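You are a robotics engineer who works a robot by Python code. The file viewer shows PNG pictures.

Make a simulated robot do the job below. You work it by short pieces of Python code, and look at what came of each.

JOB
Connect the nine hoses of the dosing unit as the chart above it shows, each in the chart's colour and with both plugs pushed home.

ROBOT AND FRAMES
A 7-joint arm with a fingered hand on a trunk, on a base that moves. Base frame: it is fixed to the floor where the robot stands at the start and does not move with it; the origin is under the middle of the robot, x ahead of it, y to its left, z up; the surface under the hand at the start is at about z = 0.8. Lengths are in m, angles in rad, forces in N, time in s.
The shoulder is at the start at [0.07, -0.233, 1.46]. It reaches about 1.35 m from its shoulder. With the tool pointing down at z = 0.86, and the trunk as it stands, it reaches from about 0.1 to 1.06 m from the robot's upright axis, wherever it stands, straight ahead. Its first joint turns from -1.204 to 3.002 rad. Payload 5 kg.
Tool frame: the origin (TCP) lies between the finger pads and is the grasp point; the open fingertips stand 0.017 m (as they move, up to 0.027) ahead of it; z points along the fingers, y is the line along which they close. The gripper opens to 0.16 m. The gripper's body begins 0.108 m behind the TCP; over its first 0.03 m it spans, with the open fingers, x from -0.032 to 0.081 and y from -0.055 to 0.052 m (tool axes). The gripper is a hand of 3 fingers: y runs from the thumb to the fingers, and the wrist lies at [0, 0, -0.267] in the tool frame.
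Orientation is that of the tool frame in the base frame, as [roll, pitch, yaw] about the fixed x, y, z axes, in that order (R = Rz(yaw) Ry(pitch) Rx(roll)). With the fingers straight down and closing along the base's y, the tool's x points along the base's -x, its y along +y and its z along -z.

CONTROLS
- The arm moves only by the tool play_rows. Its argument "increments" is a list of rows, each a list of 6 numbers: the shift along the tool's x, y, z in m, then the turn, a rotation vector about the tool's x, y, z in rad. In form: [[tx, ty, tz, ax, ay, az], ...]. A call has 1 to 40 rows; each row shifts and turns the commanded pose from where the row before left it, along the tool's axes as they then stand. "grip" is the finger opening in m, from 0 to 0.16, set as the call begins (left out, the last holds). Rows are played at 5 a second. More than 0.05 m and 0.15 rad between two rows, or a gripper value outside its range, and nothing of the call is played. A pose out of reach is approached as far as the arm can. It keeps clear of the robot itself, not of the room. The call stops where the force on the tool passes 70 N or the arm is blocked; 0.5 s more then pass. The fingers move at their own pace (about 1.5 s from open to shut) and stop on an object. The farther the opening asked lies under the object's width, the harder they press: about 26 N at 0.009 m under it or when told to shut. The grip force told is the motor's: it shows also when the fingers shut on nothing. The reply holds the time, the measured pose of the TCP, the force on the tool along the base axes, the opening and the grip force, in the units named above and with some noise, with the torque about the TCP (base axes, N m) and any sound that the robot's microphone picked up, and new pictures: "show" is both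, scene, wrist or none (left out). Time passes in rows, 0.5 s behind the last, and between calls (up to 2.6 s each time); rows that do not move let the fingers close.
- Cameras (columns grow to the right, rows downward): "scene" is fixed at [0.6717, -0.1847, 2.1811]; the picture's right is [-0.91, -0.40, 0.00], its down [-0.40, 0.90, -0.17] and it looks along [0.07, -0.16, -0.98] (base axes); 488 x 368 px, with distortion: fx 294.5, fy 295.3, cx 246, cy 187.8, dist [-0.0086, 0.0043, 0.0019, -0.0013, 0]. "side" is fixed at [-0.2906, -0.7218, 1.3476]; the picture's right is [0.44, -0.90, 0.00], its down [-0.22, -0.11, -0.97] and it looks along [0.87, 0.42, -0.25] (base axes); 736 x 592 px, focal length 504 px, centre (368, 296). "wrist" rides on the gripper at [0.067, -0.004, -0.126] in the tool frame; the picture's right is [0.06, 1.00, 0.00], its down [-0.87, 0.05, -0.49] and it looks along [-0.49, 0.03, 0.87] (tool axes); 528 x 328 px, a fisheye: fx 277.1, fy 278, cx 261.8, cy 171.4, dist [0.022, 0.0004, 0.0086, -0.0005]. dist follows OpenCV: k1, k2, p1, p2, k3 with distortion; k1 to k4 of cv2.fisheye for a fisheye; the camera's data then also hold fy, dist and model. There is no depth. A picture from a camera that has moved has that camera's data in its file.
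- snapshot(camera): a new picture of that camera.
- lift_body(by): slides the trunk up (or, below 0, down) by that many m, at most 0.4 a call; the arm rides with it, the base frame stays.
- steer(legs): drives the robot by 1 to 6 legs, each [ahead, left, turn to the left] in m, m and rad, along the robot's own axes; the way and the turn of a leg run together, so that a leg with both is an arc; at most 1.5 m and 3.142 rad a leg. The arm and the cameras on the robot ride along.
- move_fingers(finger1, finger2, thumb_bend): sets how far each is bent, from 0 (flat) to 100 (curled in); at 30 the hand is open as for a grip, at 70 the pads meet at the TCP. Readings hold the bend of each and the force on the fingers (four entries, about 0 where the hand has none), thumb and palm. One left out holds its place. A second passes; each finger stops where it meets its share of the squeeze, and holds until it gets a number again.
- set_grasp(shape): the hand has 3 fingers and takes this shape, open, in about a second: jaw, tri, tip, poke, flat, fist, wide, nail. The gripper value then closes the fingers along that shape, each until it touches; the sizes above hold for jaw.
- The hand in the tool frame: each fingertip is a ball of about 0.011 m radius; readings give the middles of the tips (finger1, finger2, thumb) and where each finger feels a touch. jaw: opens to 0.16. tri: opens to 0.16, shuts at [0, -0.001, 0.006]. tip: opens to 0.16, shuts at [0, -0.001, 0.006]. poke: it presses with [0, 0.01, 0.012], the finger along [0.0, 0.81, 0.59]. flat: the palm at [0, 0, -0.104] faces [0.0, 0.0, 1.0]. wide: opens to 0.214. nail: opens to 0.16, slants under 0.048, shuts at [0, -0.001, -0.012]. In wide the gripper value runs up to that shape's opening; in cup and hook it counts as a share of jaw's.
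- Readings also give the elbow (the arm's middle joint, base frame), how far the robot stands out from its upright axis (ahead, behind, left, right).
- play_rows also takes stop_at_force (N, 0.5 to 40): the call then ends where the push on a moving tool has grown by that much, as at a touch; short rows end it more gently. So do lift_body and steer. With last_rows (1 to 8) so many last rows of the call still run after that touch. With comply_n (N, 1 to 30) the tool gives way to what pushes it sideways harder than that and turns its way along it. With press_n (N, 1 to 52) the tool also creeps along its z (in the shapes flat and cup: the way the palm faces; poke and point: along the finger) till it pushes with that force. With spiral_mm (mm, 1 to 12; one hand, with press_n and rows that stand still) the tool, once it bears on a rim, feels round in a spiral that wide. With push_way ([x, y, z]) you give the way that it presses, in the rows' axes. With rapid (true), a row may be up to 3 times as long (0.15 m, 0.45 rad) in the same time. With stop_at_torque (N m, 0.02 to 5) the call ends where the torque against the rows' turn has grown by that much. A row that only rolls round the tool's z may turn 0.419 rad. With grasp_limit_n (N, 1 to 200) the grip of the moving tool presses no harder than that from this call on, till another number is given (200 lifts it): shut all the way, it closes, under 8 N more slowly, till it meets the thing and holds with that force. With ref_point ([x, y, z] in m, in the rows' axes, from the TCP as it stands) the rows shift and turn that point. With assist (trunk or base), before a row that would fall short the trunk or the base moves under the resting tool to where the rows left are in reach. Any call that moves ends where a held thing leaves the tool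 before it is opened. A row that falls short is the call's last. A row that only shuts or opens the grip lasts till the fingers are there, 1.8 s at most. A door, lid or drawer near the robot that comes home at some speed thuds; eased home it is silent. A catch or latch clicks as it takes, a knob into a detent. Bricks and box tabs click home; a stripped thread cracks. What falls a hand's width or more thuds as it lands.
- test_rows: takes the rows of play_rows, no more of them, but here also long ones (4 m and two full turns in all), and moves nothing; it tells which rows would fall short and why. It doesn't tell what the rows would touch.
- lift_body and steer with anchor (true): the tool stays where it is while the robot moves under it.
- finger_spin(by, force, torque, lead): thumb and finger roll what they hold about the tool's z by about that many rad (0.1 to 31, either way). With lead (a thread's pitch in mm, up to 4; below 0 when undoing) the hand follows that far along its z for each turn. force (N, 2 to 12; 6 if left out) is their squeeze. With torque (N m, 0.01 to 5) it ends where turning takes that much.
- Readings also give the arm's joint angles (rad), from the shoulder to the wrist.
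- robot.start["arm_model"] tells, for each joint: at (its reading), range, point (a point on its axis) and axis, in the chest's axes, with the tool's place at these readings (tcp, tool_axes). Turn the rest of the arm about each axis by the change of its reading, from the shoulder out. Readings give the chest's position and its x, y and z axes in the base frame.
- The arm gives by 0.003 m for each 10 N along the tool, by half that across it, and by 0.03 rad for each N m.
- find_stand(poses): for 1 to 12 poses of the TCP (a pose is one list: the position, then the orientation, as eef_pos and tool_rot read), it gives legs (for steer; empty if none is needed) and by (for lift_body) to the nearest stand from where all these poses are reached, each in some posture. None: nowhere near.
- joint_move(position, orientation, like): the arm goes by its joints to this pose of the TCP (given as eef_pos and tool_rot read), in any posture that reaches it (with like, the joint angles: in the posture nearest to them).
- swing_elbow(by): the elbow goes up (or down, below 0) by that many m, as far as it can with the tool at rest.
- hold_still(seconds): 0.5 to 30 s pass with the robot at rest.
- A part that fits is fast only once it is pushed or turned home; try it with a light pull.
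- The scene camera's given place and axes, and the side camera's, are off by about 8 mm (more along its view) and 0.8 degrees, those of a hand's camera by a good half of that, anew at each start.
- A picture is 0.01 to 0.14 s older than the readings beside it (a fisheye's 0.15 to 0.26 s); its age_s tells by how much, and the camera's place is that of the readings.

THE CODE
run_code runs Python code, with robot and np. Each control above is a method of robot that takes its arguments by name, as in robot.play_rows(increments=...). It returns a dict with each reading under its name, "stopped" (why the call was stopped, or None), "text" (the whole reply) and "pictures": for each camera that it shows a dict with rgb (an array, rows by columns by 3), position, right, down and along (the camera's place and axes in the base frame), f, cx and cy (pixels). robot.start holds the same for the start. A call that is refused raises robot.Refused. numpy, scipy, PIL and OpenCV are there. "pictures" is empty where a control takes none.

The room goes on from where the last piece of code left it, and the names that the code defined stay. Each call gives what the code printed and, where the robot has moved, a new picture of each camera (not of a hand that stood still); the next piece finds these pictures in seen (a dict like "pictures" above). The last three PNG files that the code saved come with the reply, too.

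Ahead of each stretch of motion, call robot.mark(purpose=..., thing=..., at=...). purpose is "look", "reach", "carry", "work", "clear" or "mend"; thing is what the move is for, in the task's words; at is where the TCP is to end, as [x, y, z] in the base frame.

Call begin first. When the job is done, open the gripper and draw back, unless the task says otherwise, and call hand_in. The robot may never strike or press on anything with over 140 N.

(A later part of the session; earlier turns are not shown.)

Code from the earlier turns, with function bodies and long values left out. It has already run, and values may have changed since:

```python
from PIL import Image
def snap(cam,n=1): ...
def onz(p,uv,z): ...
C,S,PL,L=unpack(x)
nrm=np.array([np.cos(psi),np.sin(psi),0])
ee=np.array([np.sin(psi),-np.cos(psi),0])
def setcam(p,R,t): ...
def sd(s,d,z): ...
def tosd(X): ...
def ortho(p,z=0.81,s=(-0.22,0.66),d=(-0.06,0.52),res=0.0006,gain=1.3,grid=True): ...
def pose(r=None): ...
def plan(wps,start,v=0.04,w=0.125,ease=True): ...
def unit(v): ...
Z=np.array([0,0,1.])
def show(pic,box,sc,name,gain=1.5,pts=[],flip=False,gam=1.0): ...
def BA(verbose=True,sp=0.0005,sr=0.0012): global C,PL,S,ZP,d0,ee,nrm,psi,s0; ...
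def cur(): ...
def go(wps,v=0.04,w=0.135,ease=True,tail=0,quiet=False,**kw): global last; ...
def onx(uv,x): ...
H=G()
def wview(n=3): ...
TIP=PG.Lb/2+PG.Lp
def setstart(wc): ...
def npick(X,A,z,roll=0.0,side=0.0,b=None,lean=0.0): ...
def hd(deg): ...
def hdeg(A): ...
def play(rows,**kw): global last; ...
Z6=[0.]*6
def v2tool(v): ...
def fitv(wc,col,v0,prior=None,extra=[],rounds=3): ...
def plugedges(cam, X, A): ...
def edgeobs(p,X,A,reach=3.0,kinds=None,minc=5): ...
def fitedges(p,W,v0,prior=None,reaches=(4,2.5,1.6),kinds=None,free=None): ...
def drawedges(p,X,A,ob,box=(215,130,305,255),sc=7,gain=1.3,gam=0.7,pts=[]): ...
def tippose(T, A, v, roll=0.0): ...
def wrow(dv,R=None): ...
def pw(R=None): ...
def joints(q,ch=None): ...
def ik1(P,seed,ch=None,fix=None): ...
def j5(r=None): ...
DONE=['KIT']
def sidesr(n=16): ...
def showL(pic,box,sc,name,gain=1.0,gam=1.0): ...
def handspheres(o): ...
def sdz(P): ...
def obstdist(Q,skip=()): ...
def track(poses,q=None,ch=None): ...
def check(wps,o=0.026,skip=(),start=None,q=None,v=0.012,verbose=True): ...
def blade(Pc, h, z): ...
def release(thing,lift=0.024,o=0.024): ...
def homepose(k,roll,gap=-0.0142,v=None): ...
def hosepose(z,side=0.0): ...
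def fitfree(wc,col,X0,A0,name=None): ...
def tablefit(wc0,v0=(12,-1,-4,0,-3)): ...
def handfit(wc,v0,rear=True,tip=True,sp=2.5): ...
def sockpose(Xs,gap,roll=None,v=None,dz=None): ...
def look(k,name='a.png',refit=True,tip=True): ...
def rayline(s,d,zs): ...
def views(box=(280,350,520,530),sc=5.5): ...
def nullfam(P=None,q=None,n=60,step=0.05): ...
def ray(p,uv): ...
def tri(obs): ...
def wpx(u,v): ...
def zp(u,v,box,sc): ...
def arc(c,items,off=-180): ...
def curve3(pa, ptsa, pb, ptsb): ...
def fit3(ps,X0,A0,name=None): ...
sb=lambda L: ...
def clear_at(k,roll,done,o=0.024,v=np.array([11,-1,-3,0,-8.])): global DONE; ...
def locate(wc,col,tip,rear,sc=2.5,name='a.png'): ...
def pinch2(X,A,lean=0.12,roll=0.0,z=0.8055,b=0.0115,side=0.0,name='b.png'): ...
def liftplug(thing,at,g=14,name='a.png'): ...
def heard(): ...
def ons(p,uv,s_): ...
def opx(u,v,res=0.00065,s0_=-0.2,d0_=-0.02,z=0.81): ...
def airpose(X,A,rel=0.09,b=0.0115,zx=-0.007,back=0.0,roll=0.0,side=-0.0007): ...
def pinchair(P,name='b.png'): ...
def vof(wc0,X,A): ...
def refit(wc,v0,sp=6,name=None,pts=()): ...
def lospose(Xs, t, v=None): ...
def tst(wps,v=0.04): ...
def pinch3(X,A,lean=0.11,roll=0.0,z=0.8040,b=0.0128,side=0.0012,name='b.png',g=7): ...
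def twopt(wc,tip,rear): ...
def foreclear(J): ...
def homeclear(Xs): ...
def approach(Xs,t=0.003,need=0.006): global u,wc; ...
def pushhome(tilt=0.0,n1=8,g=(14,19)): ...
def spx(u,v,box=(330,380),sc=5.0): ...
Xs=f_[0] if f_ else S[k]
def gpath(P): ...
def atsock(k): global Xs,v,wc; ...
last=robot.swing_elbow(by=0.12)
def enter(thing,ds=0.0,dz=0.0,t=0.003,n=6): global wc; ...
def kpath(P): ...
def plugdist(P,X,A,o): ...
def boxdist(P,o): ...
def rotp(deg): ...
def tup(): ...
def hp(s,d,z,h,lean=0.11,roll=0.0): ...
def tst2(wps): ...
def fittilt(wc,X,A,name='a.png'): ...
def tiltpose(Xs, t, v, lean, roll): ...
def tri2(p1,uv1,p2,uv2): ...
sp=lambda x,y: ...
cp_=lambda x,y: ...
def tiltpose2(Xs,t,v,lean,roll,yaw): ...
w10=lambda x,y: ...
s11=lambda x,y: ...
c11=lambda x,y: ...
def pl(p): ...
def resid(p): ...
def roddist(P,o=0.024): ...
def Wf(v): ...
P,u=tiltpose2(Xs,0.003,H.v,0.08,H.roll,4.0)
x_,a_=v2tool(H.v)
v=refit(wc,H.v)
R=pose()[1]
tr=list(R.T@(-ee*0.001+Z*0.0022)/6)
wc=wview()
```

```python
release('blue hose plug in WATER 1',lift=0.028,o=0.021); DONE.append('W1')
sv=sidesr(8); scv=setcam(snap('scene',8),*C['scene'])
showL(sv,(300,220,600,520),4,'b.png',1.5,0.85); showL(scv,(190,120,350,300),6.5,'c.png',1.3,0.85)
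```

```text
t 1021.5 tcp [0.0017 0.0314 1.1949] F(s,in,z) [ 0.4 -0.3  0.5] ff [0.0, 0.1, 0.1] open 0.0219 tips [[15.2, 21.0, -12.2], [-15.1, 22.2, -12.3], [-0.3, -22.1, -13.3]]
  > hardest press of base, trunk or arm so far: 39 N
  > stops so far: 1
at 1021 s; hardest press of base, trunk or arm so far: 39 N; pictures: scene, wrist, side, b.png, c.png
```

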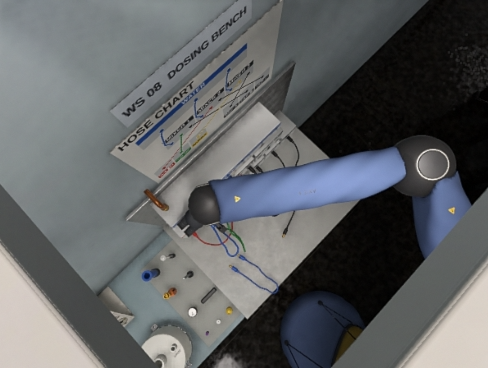

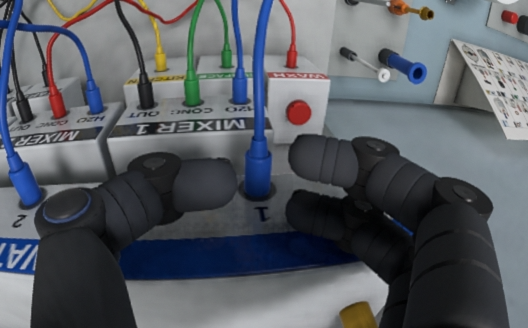

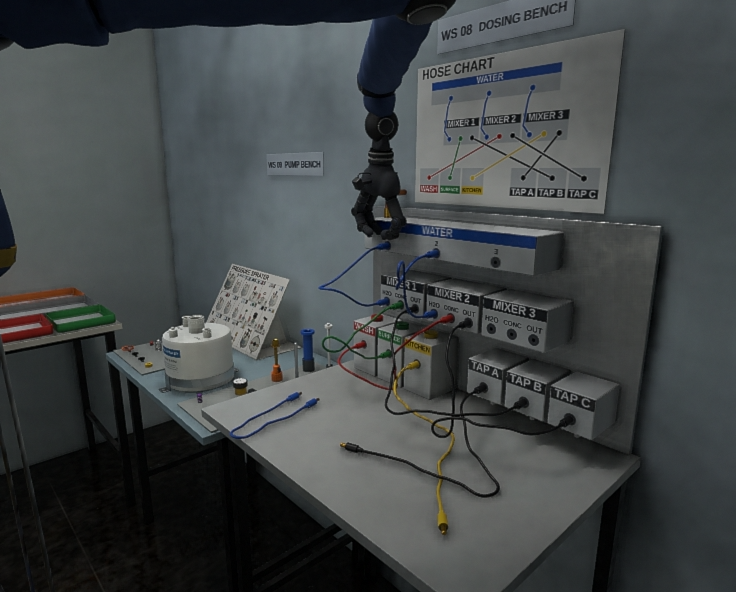

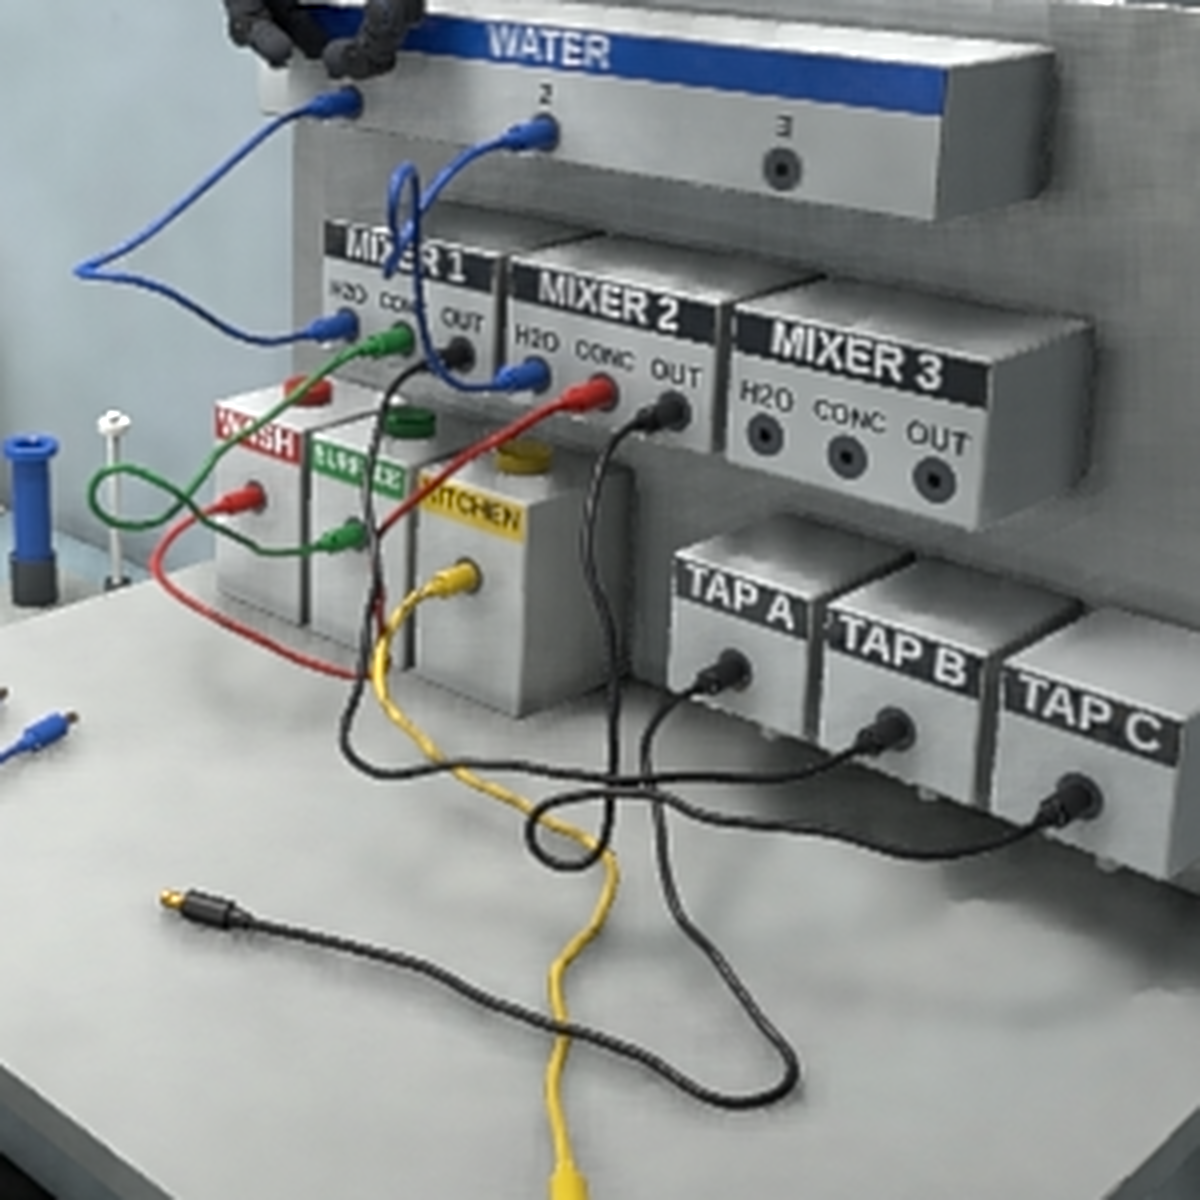

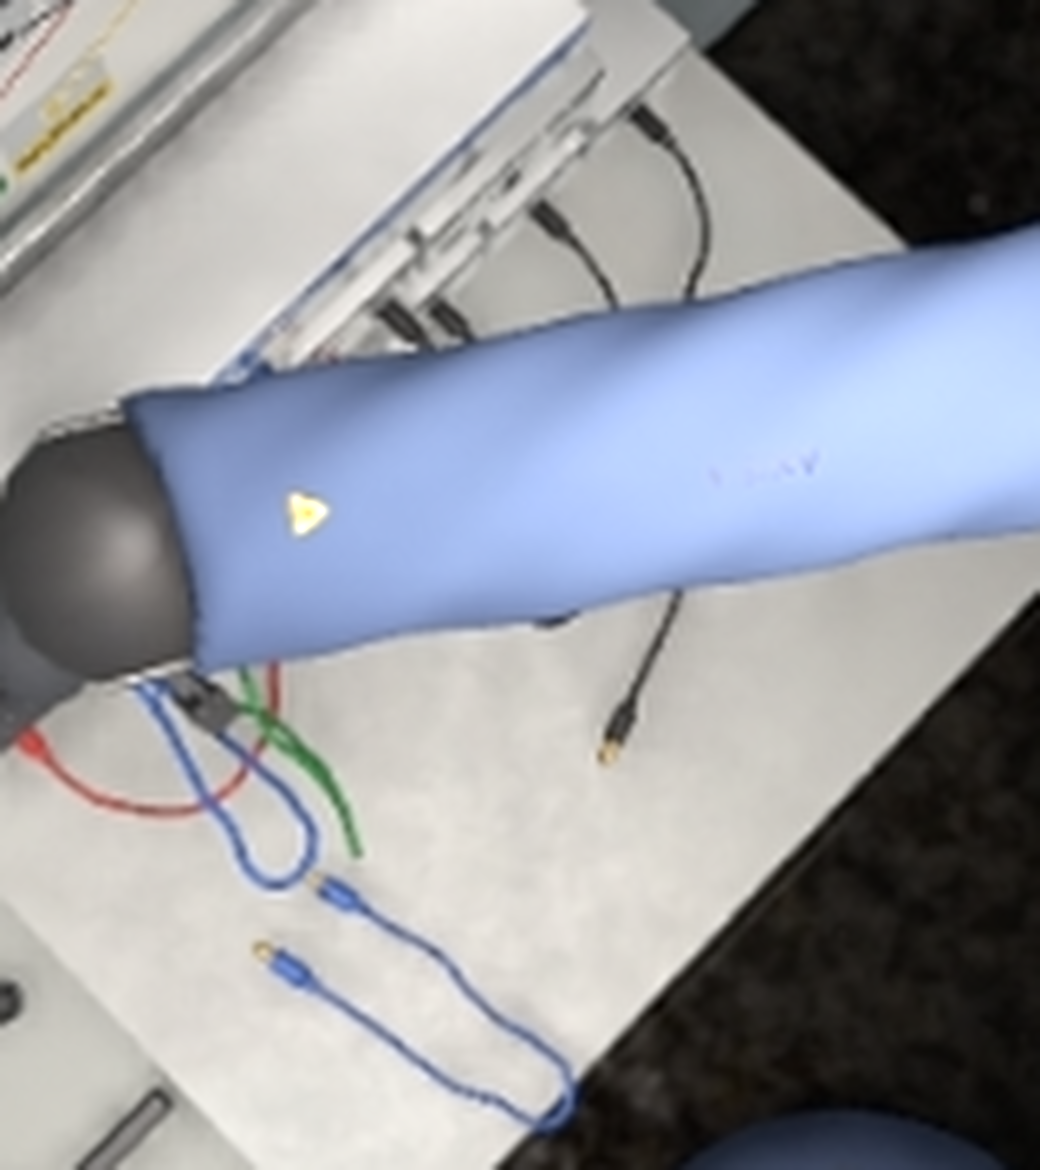

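```python
c65=lambda x,y:(190+x/6.5-0.5,120+y/6.5-0.5); s4=lambda x,y:(300+x/4-0.5,220+y/4-0.5)
print('blue apex',tri2(scv,c65(280,886),sv,s4(80,271)))
LOOPS=[sd(*tri2(scv,c65(280,886),sv,s4(80,271))[0]),sd(0.014,0.221,0.964),sd(0.024,0.2,0.985),sd(0.024,0.19,0.935)]
def loopdist(P,o=0.022):
    c,r,nm=handspheres(o); c=np.vstack([c,[0,0,-0.30],[0,0,-0.34]]); r=np.r_[r,0.045,0.055]; Wd=P[0]+c@P[1].T
    return [round((np.linalg.norm(Wd-L,axis=1)-r).min()*1000) for L in LOOPS]
X=sd(-0.019,0.233,ZP); A=hd(14)
for ln in (0.06,0.11): print(ln,loopdist(npick(X,A,0.8036,roll=0.06,b=0.0126,lean=ln)),loopdist(npick(X,A,0.832,roll=0.06,b=0.016,lean=ln+0.02)))
Ph=npick(X,A,0.832,b=0.017,lean=0.11,roll=0.08)
W=[hp(-0.005,0.075,1.215,0,0.12,0.12),hp(-0.02,0.2,1.21,4,0.13,0.08),hp(-0.012,0.315,1.12,9,0.14,0.06),hp(-0.002,0.315,0.94,13,0.14,0.07),hp(-0.008,0.28,0.853,14,0.12,0.08),Ph]
print(tst2(W)); q=check(W,o=0.022); print([min(loopdist(p_)) for p_ in plan(W,cur(),0.04,0.13,False)])
```

```text
blue apex (array([-0.024,  0.199,  1.088]), np.float64(1.0))
0.06 [22, 3, 27, 24] [28, -2, 23, 36]
0.11 [35, 8, 34, 30] [41, 4, 29, 42]
11
every row is in reach
fingertips at the last pose, as now bent (base frame): [[0.629, -0.076, 0.843], [0.658, -0.079, 0.846], [0.638, -0.12, 0.842]]
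54 steps; {'water': (15, 'frontf', 0)} q end [ 1.36  0.8  -2.06  1.75 -0.83 -0.31  1.  ] min margin j5 0.16 j5 [0.031 0.254 1.187]
[172, 151, 134, 126, 122, 117, 112, 110, 103, 98, 105, 89, 78, 80, 69, 38, 3]
at 1021 s; hardest press of base, trunk or arm so far: 39 N; pictures: scene, wrist, side
```

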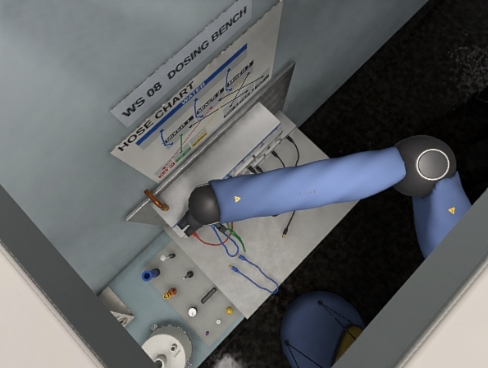

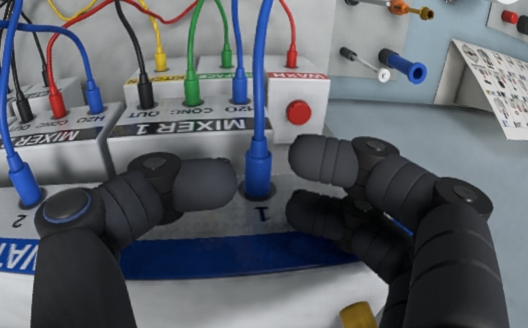

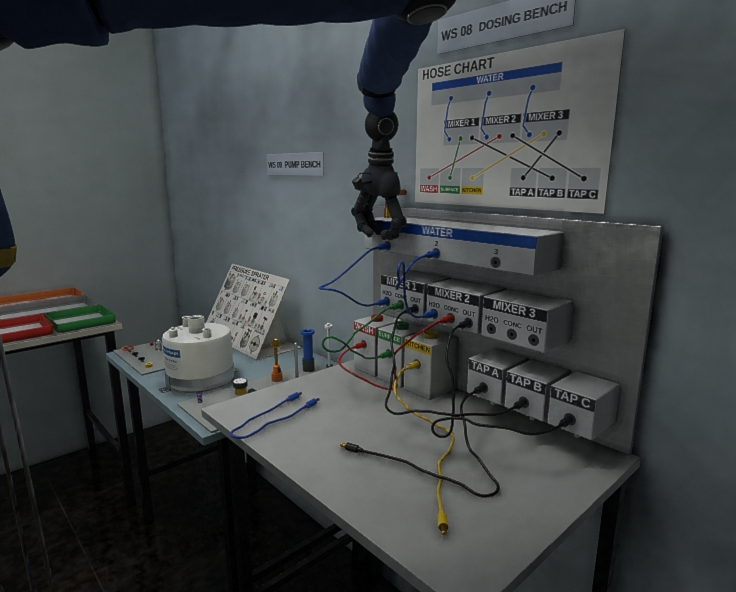

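```python
W=[hp(-0.005,0.075,1.212,0,0.12,0.12),hp(-0.014,0.2,1.19,4,0.13,0.08),hp(-0.008,0.295,1.09,9,0.14,0.06),hp(-0.003,0.30,0.93,13,0.14,0.07),hp(-0.009,0.275,0.85,14,0.12,0.08),Ph]
print(min(min(loopdist(p_)) for p_ in plan(W[:5],cur(),0.02,0.13,False)))
robot.mark(purpose='reach',thing='plug of the last blue hose',at=[float(x) for x in npick(X,A,0.8036,b=0.0126,lean=0.07)[0]])
go(W,v=0.04,tail=3,grip=0.021)
wc=wview(); show(wc,(0,0,528,328),2.5,'a.png',1.2,gam=0.8)
```

```text
33
 t 1025.7 tcp [-0.0143  0.2484  0.8311] F(s,in,z) [0.1 0.1 0.3] ff [0.0, 0.1, 0.0] open 0.0219 tips [[15.2, 21.0, -12.2], [-14.5, 21.6, -12.3], [-0.3, -22.1, -13.3]]
  > hardest press of base, trunk or arm so far: 39 N
  > stops so far: 1
at 1026 s; hardest press of base, trunk or arm so far: 39 N; pictures: scene, wrist, side, a.png
```

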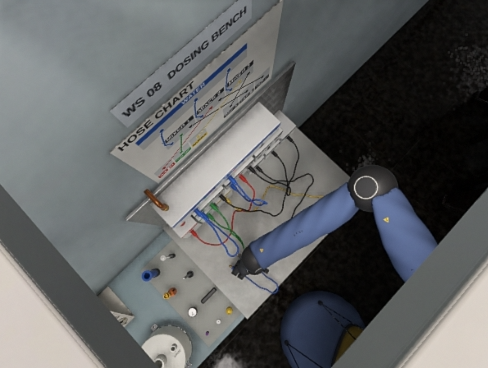

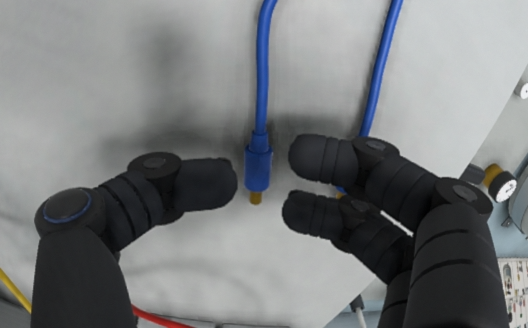

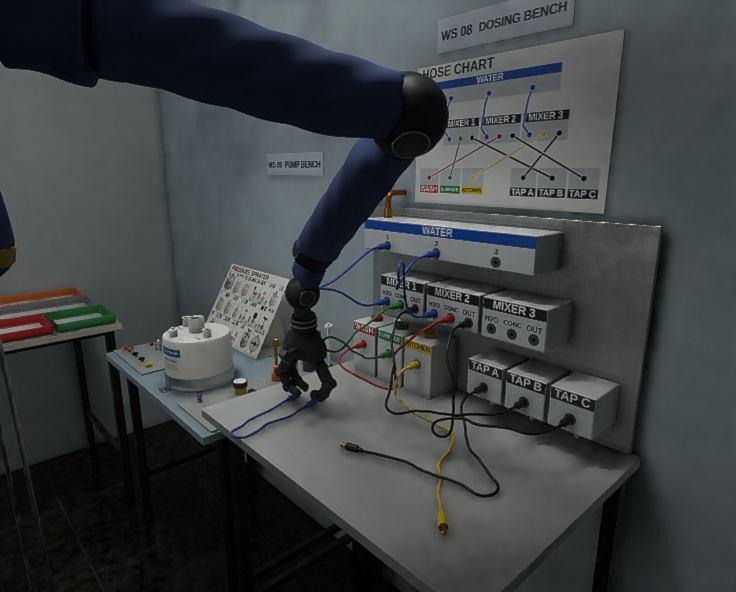

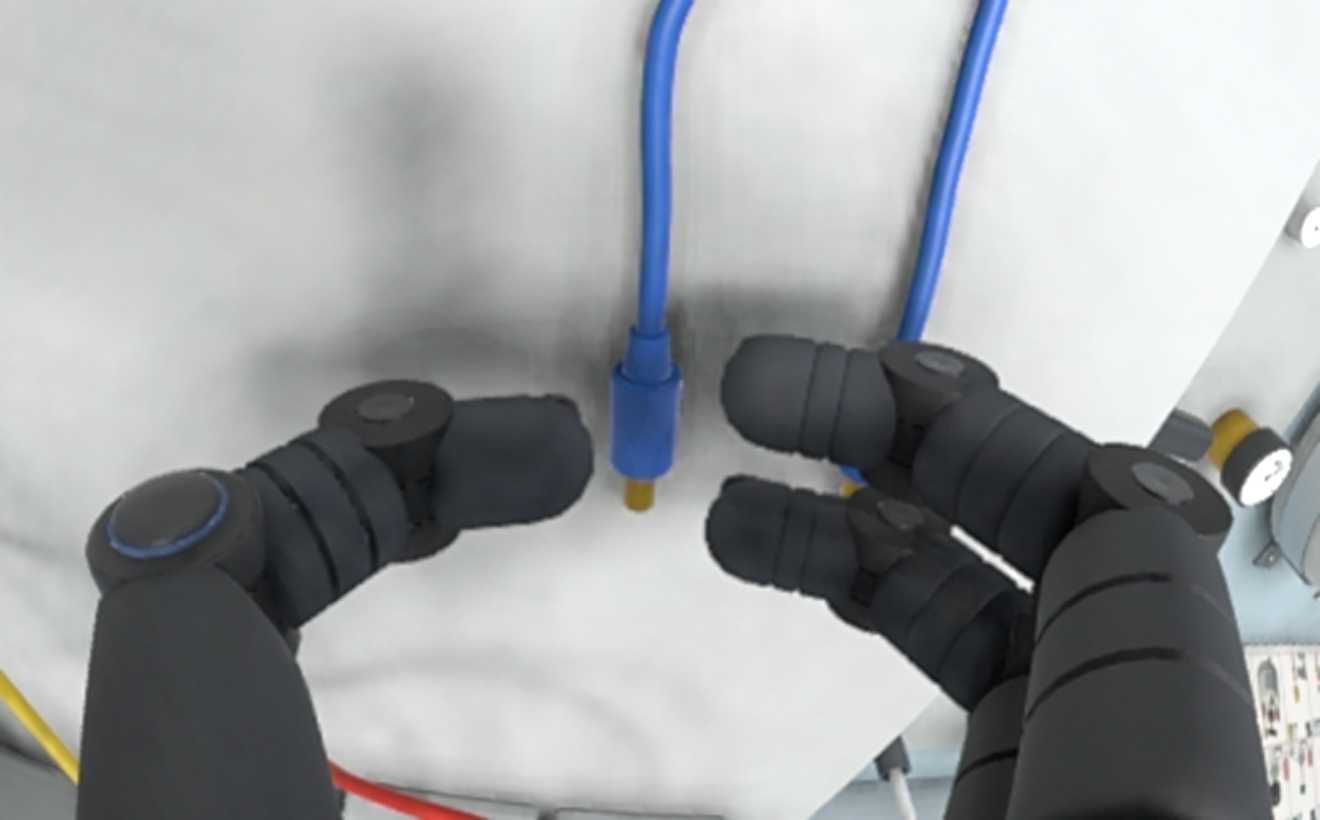

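```python
X,A=locate(wc,'B',(638,511),(652,332))
print(tosd(X).round(4),hdeg(A))
show(wc,(0,0,528,328),2.5,'b.png',1.2,gam=0.8)
scv=setcam(snap('scene',8),*C['scene']); Image.fromarray(ortho(scv,z=0.81,s=(-0.2,0.62),d=(-0.02,0.48),res=0.00065)).save('c.png')
```

```text
fit [-0.02    0.2351  0.8085] 13.5 pitch 1.4 vs area fit [-0.6 -0.1  0. ] 0.4 res 0.18 66 in tool [-11.3  -0.4  25.4]
[-0.02    0.2351  0.8085] 13.53610380813184
at 1026 s; hardest press of base, trunk or arm so far: 39 N; pictures: a.png, b.png, c.png
```

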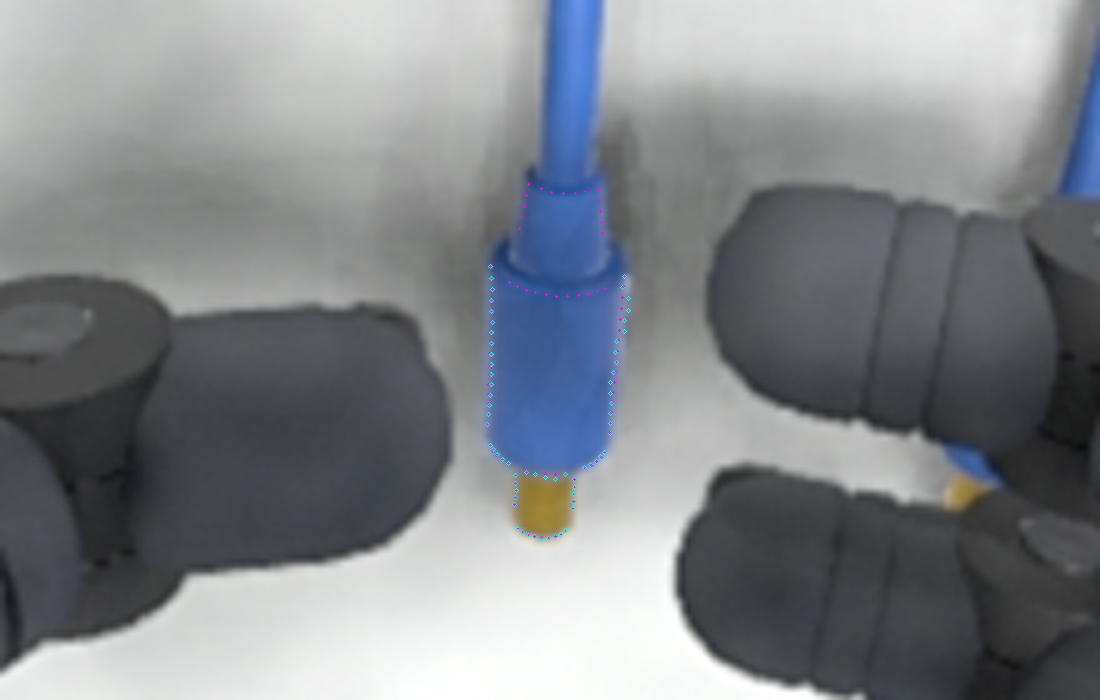

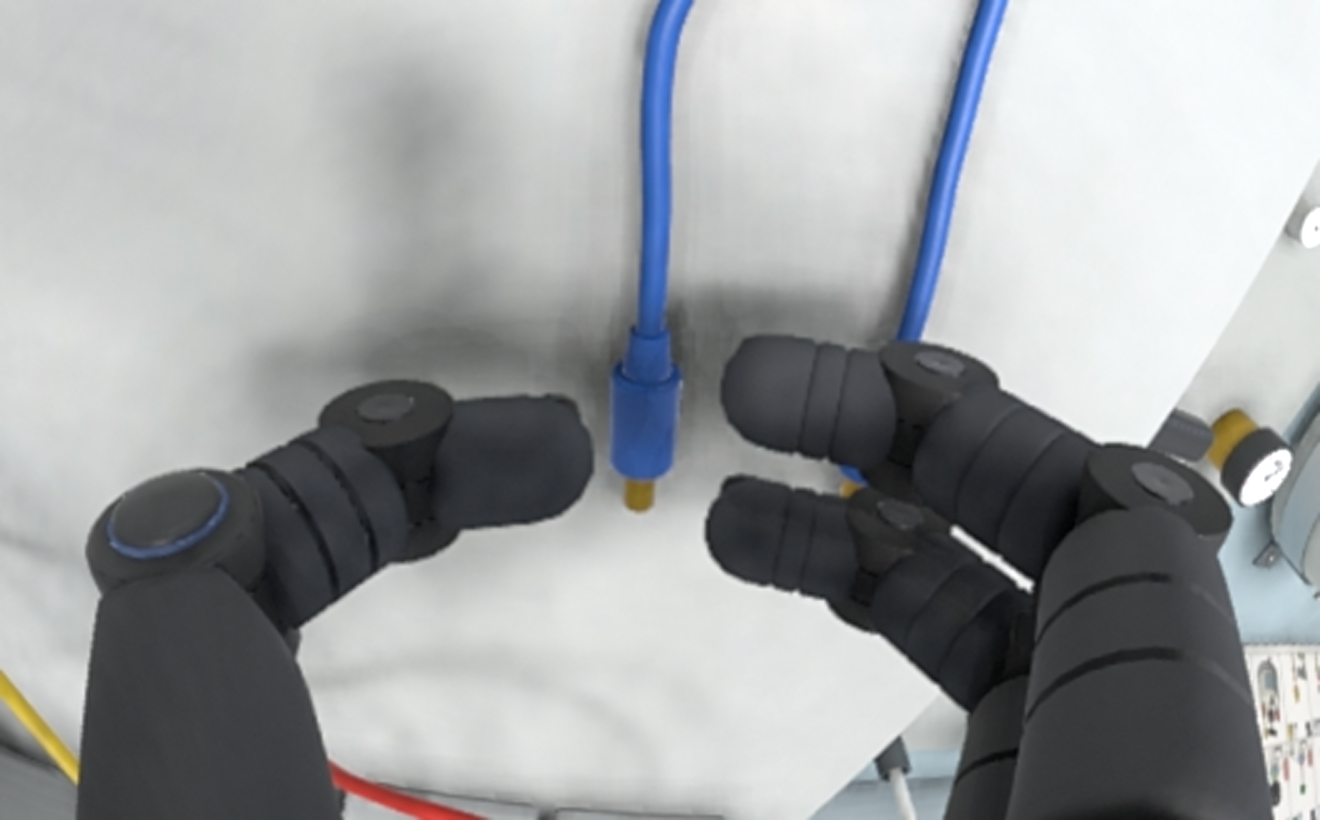

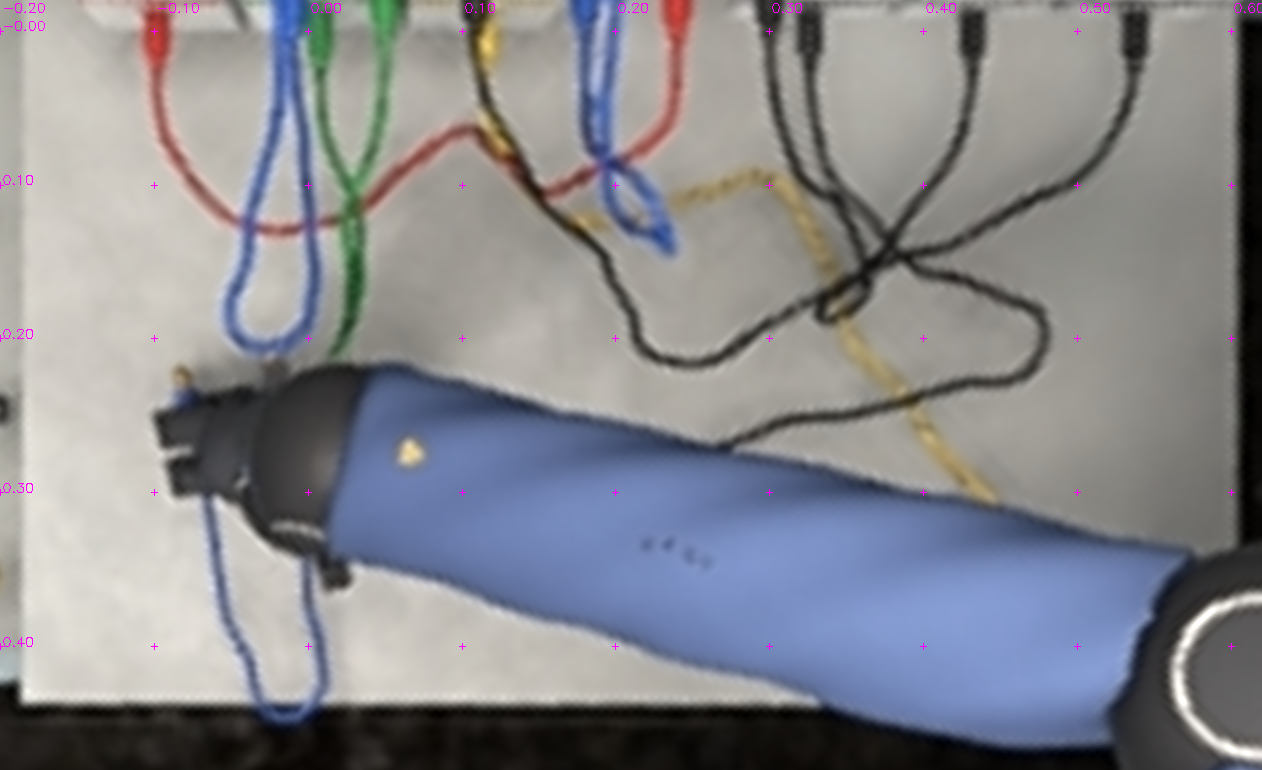

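```python
T=onz(wc,wpx(848,494),ZP); Hh=onz(wc,wpx(912,335),0.8055); H2=onz(wc,wpx(992,5),0.8035)
print(tosd(T).round(4),tosd(Hh).round(4),tosd(H2).round(4))
Al=unit(np.r_[(T-Hh)[:2],0]); Xl=T-Al*TIP; print(tosd(Xl).round(4),hdeg(Al))
for roll in (0,0.03,0.06,0.09,0.12):
  for o in (0.021,0.015):
    P=npick(X,A,0.8036,roll=roll,side=0.0008,b=0.0126,lean=0.06)
    print(roll,o,plugdist(P,Xl,Al,o),boxdist(P,o),loopdist(P))
```

```text
[-0.0811  0.2247  0.8085] [-0.0763  0.2726  0.8055] [-0.0604  0.3489  0.8035]
[-0.0785  0.2512  0.8085] 5.7557347846316285
0 0.021 (np.float64(-1.3), 'frontf') {'table': (np.float64(3.6), 'thumb')} [22, 7, 37, 30]
0 0.015 (np.float64(0.8), 'frontf') {'table': (np.float64(3.6), 'thumb')} [22, 7, 37, 30]
0.03 0.021 (np.float64(0.2), 'frontf') {'table': (np.float64(2.9), 'thumb')} [22, 6, 33, 28]
0.03 0.015 (np.float64(2.1), 'frontf') {'table': (np.float64(3.0), 'thumb')} [22, 6, 33, 28]
0.06 0.021 (np.float64(1.7), 'frontf') {'table': (np.float64(2.2), 'thumb')} [23, 6, 30, 26]
0.06 0.015 (np.float64(3.5), 'frontf') {'table': (np.float64(2.4), 'thumb')} [23, 6, 30, 26]
0.09 0.021 (np.float64(3.2), 'frontf') {'table': (np.float64(1.5), 'thumb')} [25, 3, 26, 25]
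0.09 0.015 (np.float64(4.9), 'frontf') {'table': (np.float64(1.8), 'thumb')} [25, 3, 26, 25]
0.12 0.021 (np.float64(4.7), 'frontf') {'table': (np.float64(0.8), 'thumb')} [28, 0, 23, 24]
0.12 0.015 (np.float64(6.3), 'frontf') {'table': (np.float64(1.2), 'thumb')} [28, 0, 23, 24]
at 1026 s; hardest press of base, trunk or arm so far: 39 N; pictures: none, as the robot has not moved
```

```python
setstart(wc)
robot.mark(purpose='reach',thing='blue hose plug',at=[float(v) for v in npick(X,A,0.8038,roll=0.05,side=0.0008,b=0.0126,lean=0.07)[0]])
wc0=pinch3(X,A,lean=0.07,roll=0.05,z=0.8038,b=0.0126,side=0.0008)
print(np.round(H.v,1),last['finger forces'])
```

```text
t 1027.3 tcp [-0.0182  0.248   0.802 ] F(s,in,z) [0.1 0.8 0.7] ff [0.0, 0.0, 0.0] open 0.0219 tips [[15.2, 21.0, -12.2], [-14.5, 21.6, -12.3], [-0.3, -22.1, -13.3]]
  > hardest press of base, trunk or arm so far: 39 N
  > stops so far: 1
 t 1029.1 tcp [-0.0182  0.2482  0.8022] F(s,in,z) [-0.1 -0.1  0.4] ff [1.2, 2.4, 5.1] open 0.0061 tips [[14.5, 8.7, -12.4], [-15.0, 15.1, -11.6], [0.9, -18.2, -13.0]]
  > touch: [[0.011, 0.0012, -0.0078], [-0.0177, 0.0073, -0.0055], [-0.0007, -0.0094, -0.0097]]
  > hardest press of base, trunk or arm so far: 39 N
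  > stops so far: 1
on bench v [12.3  0.4 -4.6  3.2 -3. ] world pitch 1.1 res 0.15 44
[12.3  0.4 -4.6  3.2 -3. ] [1.2, 2.4, 0.1, 0.0, 5.1, 0.1]
at 1029 s; hardest press of base, trunk or arm so far: 39 N; pictures: scene, wrist, side, b.png
```

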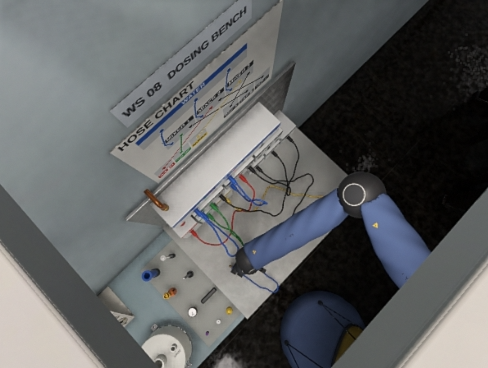

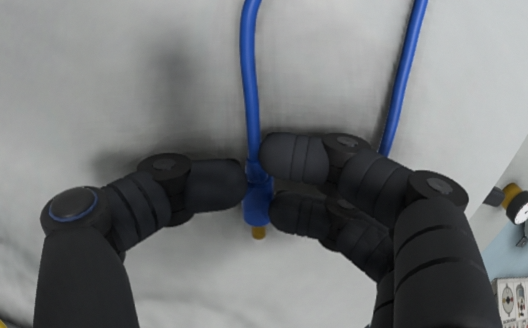

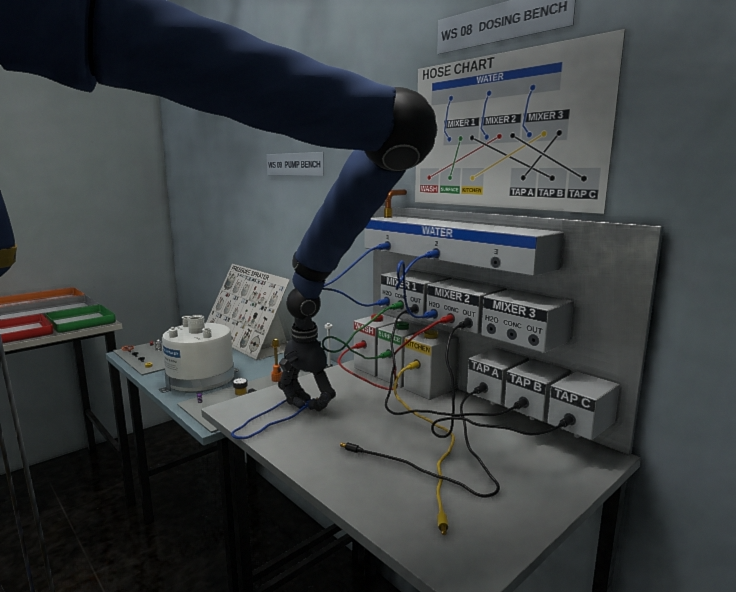

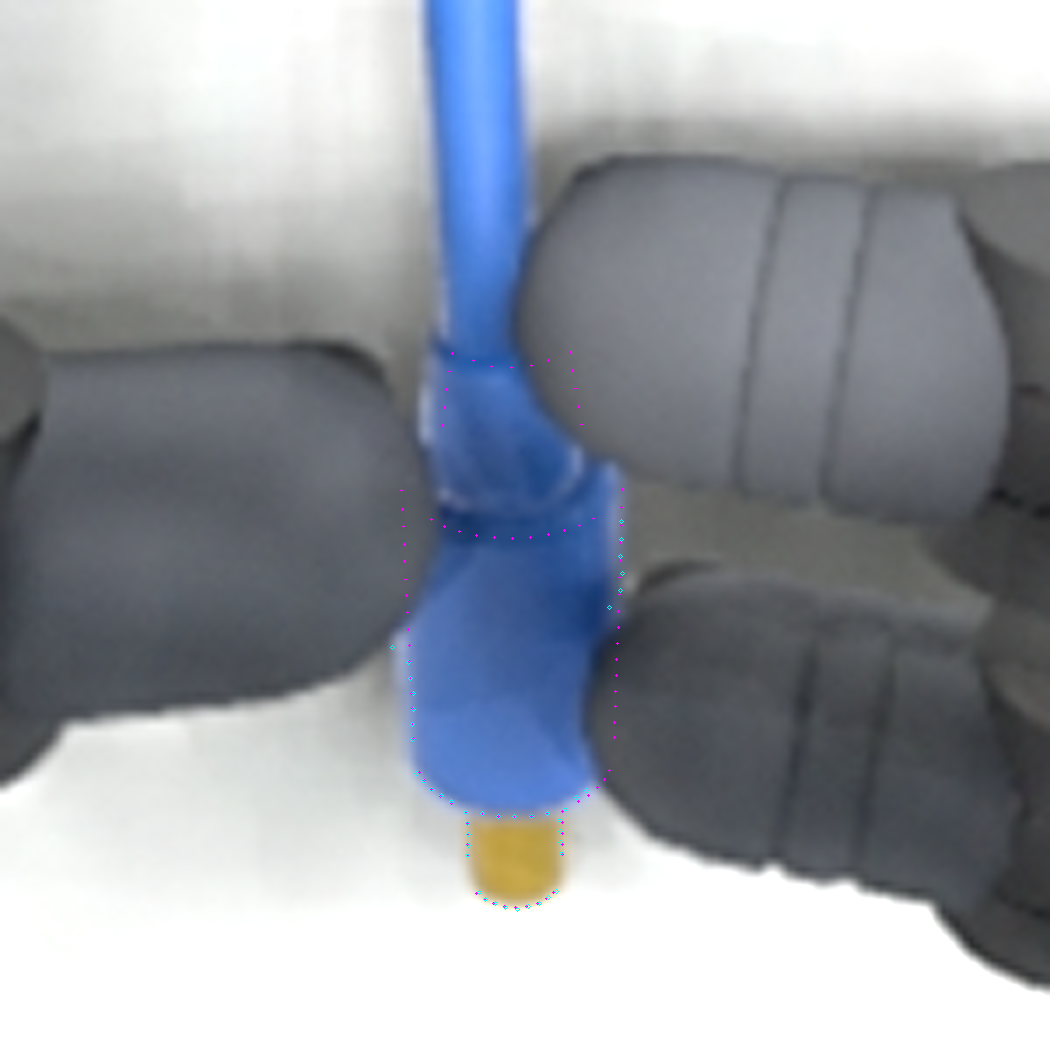

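```python
wps=[hp(-0.016,0.256,0.83,14,0.09,0.05),hp(-0.012,0.285,0.93,14,0.16,0.03),hp(-0.005,0.315,1.06,12,0.2,0.0),hp(0.02,0.33,1.17,8,0.2,0.0),hp(0.07,0.33,1.23,4,0.2,0.0)]
print(tst2(wps)); check(wps,0.01)
print([loopdist(P,0.01) for P in plan(wps,cur(),0.04,0.2,False)])
```

```text
8
every row is in reach
fingertips at the last pose, as now bent (base frame): [[0.522, -0.134, 1.239], [0.552, -0.136, 1.245], [0.528, -0.163, 1.243]]
39 steps; {'table': (13, 'thumb', 0)} q end [ 1.95  1.06 -1.91  2.37 -1.43 -0.08  1.59] min margin j5 0.03 j5 [0.074 0.394 1.585]
[[43, 11, 33, 49], [65, 36, 50, 59], [73, 46, 63, 70], [82, 51, 71, 85], [97, 70, 81, 110], [101, 99, 103, 140], [98, 132, 131, 174], [106, 166, 162, 207], [124, 200, 194, 241], [148, 234, 225, 274], [174, 263, 252, 302], [198, 289, 277, 326]]
at 1029 s; hardest press of base, trunk or arm so far: 39 N; pictures: scene, wrist, side
```

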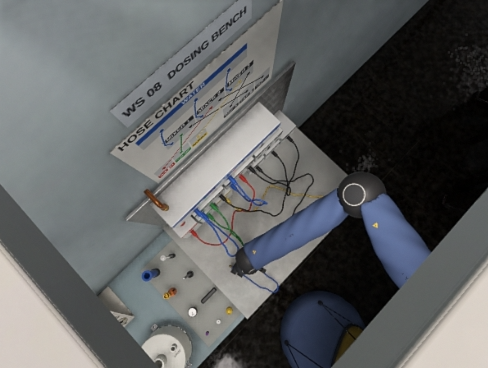

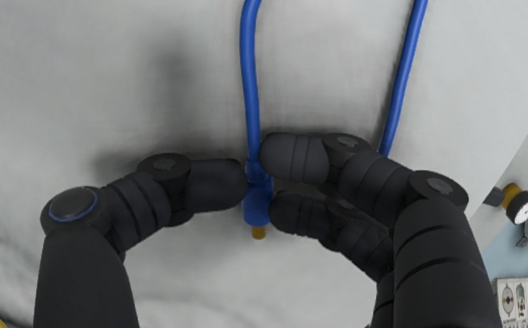

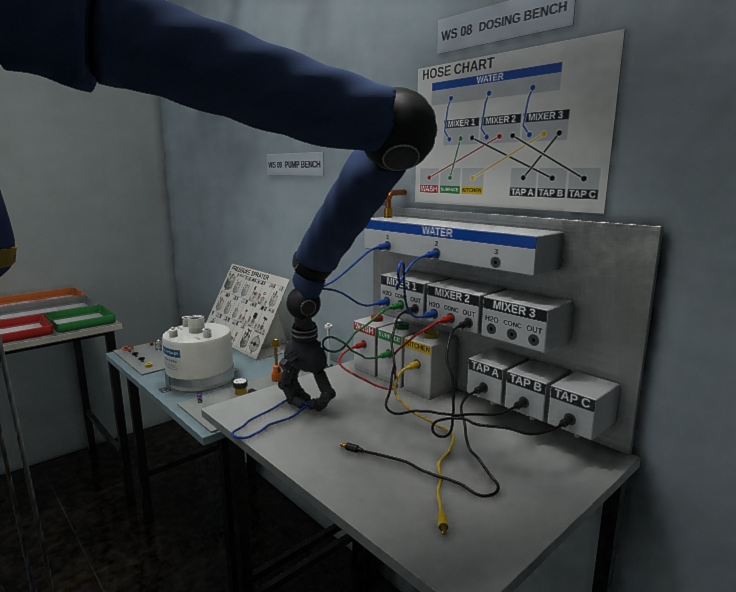

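```python
wps=[hp(-0.016,0.256,0.83,14,0.09,0.05),hp(-0.012,0.28,0.93,14,0.16,0.03),hp(-0.008,0.295,1.06,12,0.2,0.0),hp(0.01,0.30,1.17,8,0.2,0.0),hp(0.06,0.30,1.23,4,0.2,0.0)]
robot.mark(purpose='carry',thing='blue hose plug to MIXER 3 H2O',at=[float(v) for v in wps[-1][0]])
go(wps,v=0.02,w=0.08,tail=2,grip=0.0,grasp_limit_n=13)
wc=views(box=(150,100,520,530),sc=2.6); vv=refit(wc,H.v)
```

```text
t 1034.6 tcp [0.0587 0.2979 1.2313] F(s,in,z) [-0.3 -0.  -0.4] ff [3.1, 4.8, 10.3] open 0.0024 tips [[15.1, 8.1, -10.5], [-14.7, 14.3, -11.3], [0.6, -17.7, -12.4]]
  > touch: [[0.0098, 0.0026, -0.0068], [-0.0179, 0.0079, -0.0043], [-0.0014, -0.008, -0.0051]]
  > hardest press of base, trunk or arm so far: 39 N
  > stops so far: 1
refit [12.3  0.3 -3.5  1.2 -4.7] score 42.4 {0: (13, -0.45), 1: (7, -0.31), 2: (5, 0.29), 3: (8, 0.08), 4: (10, -0.16), 5: (9, 0.07)}
at 1035 s; hardest press of base, trunk or arm so far: 39 N; pictures: scene, wrist, side, a.png, b.png, c.png
```

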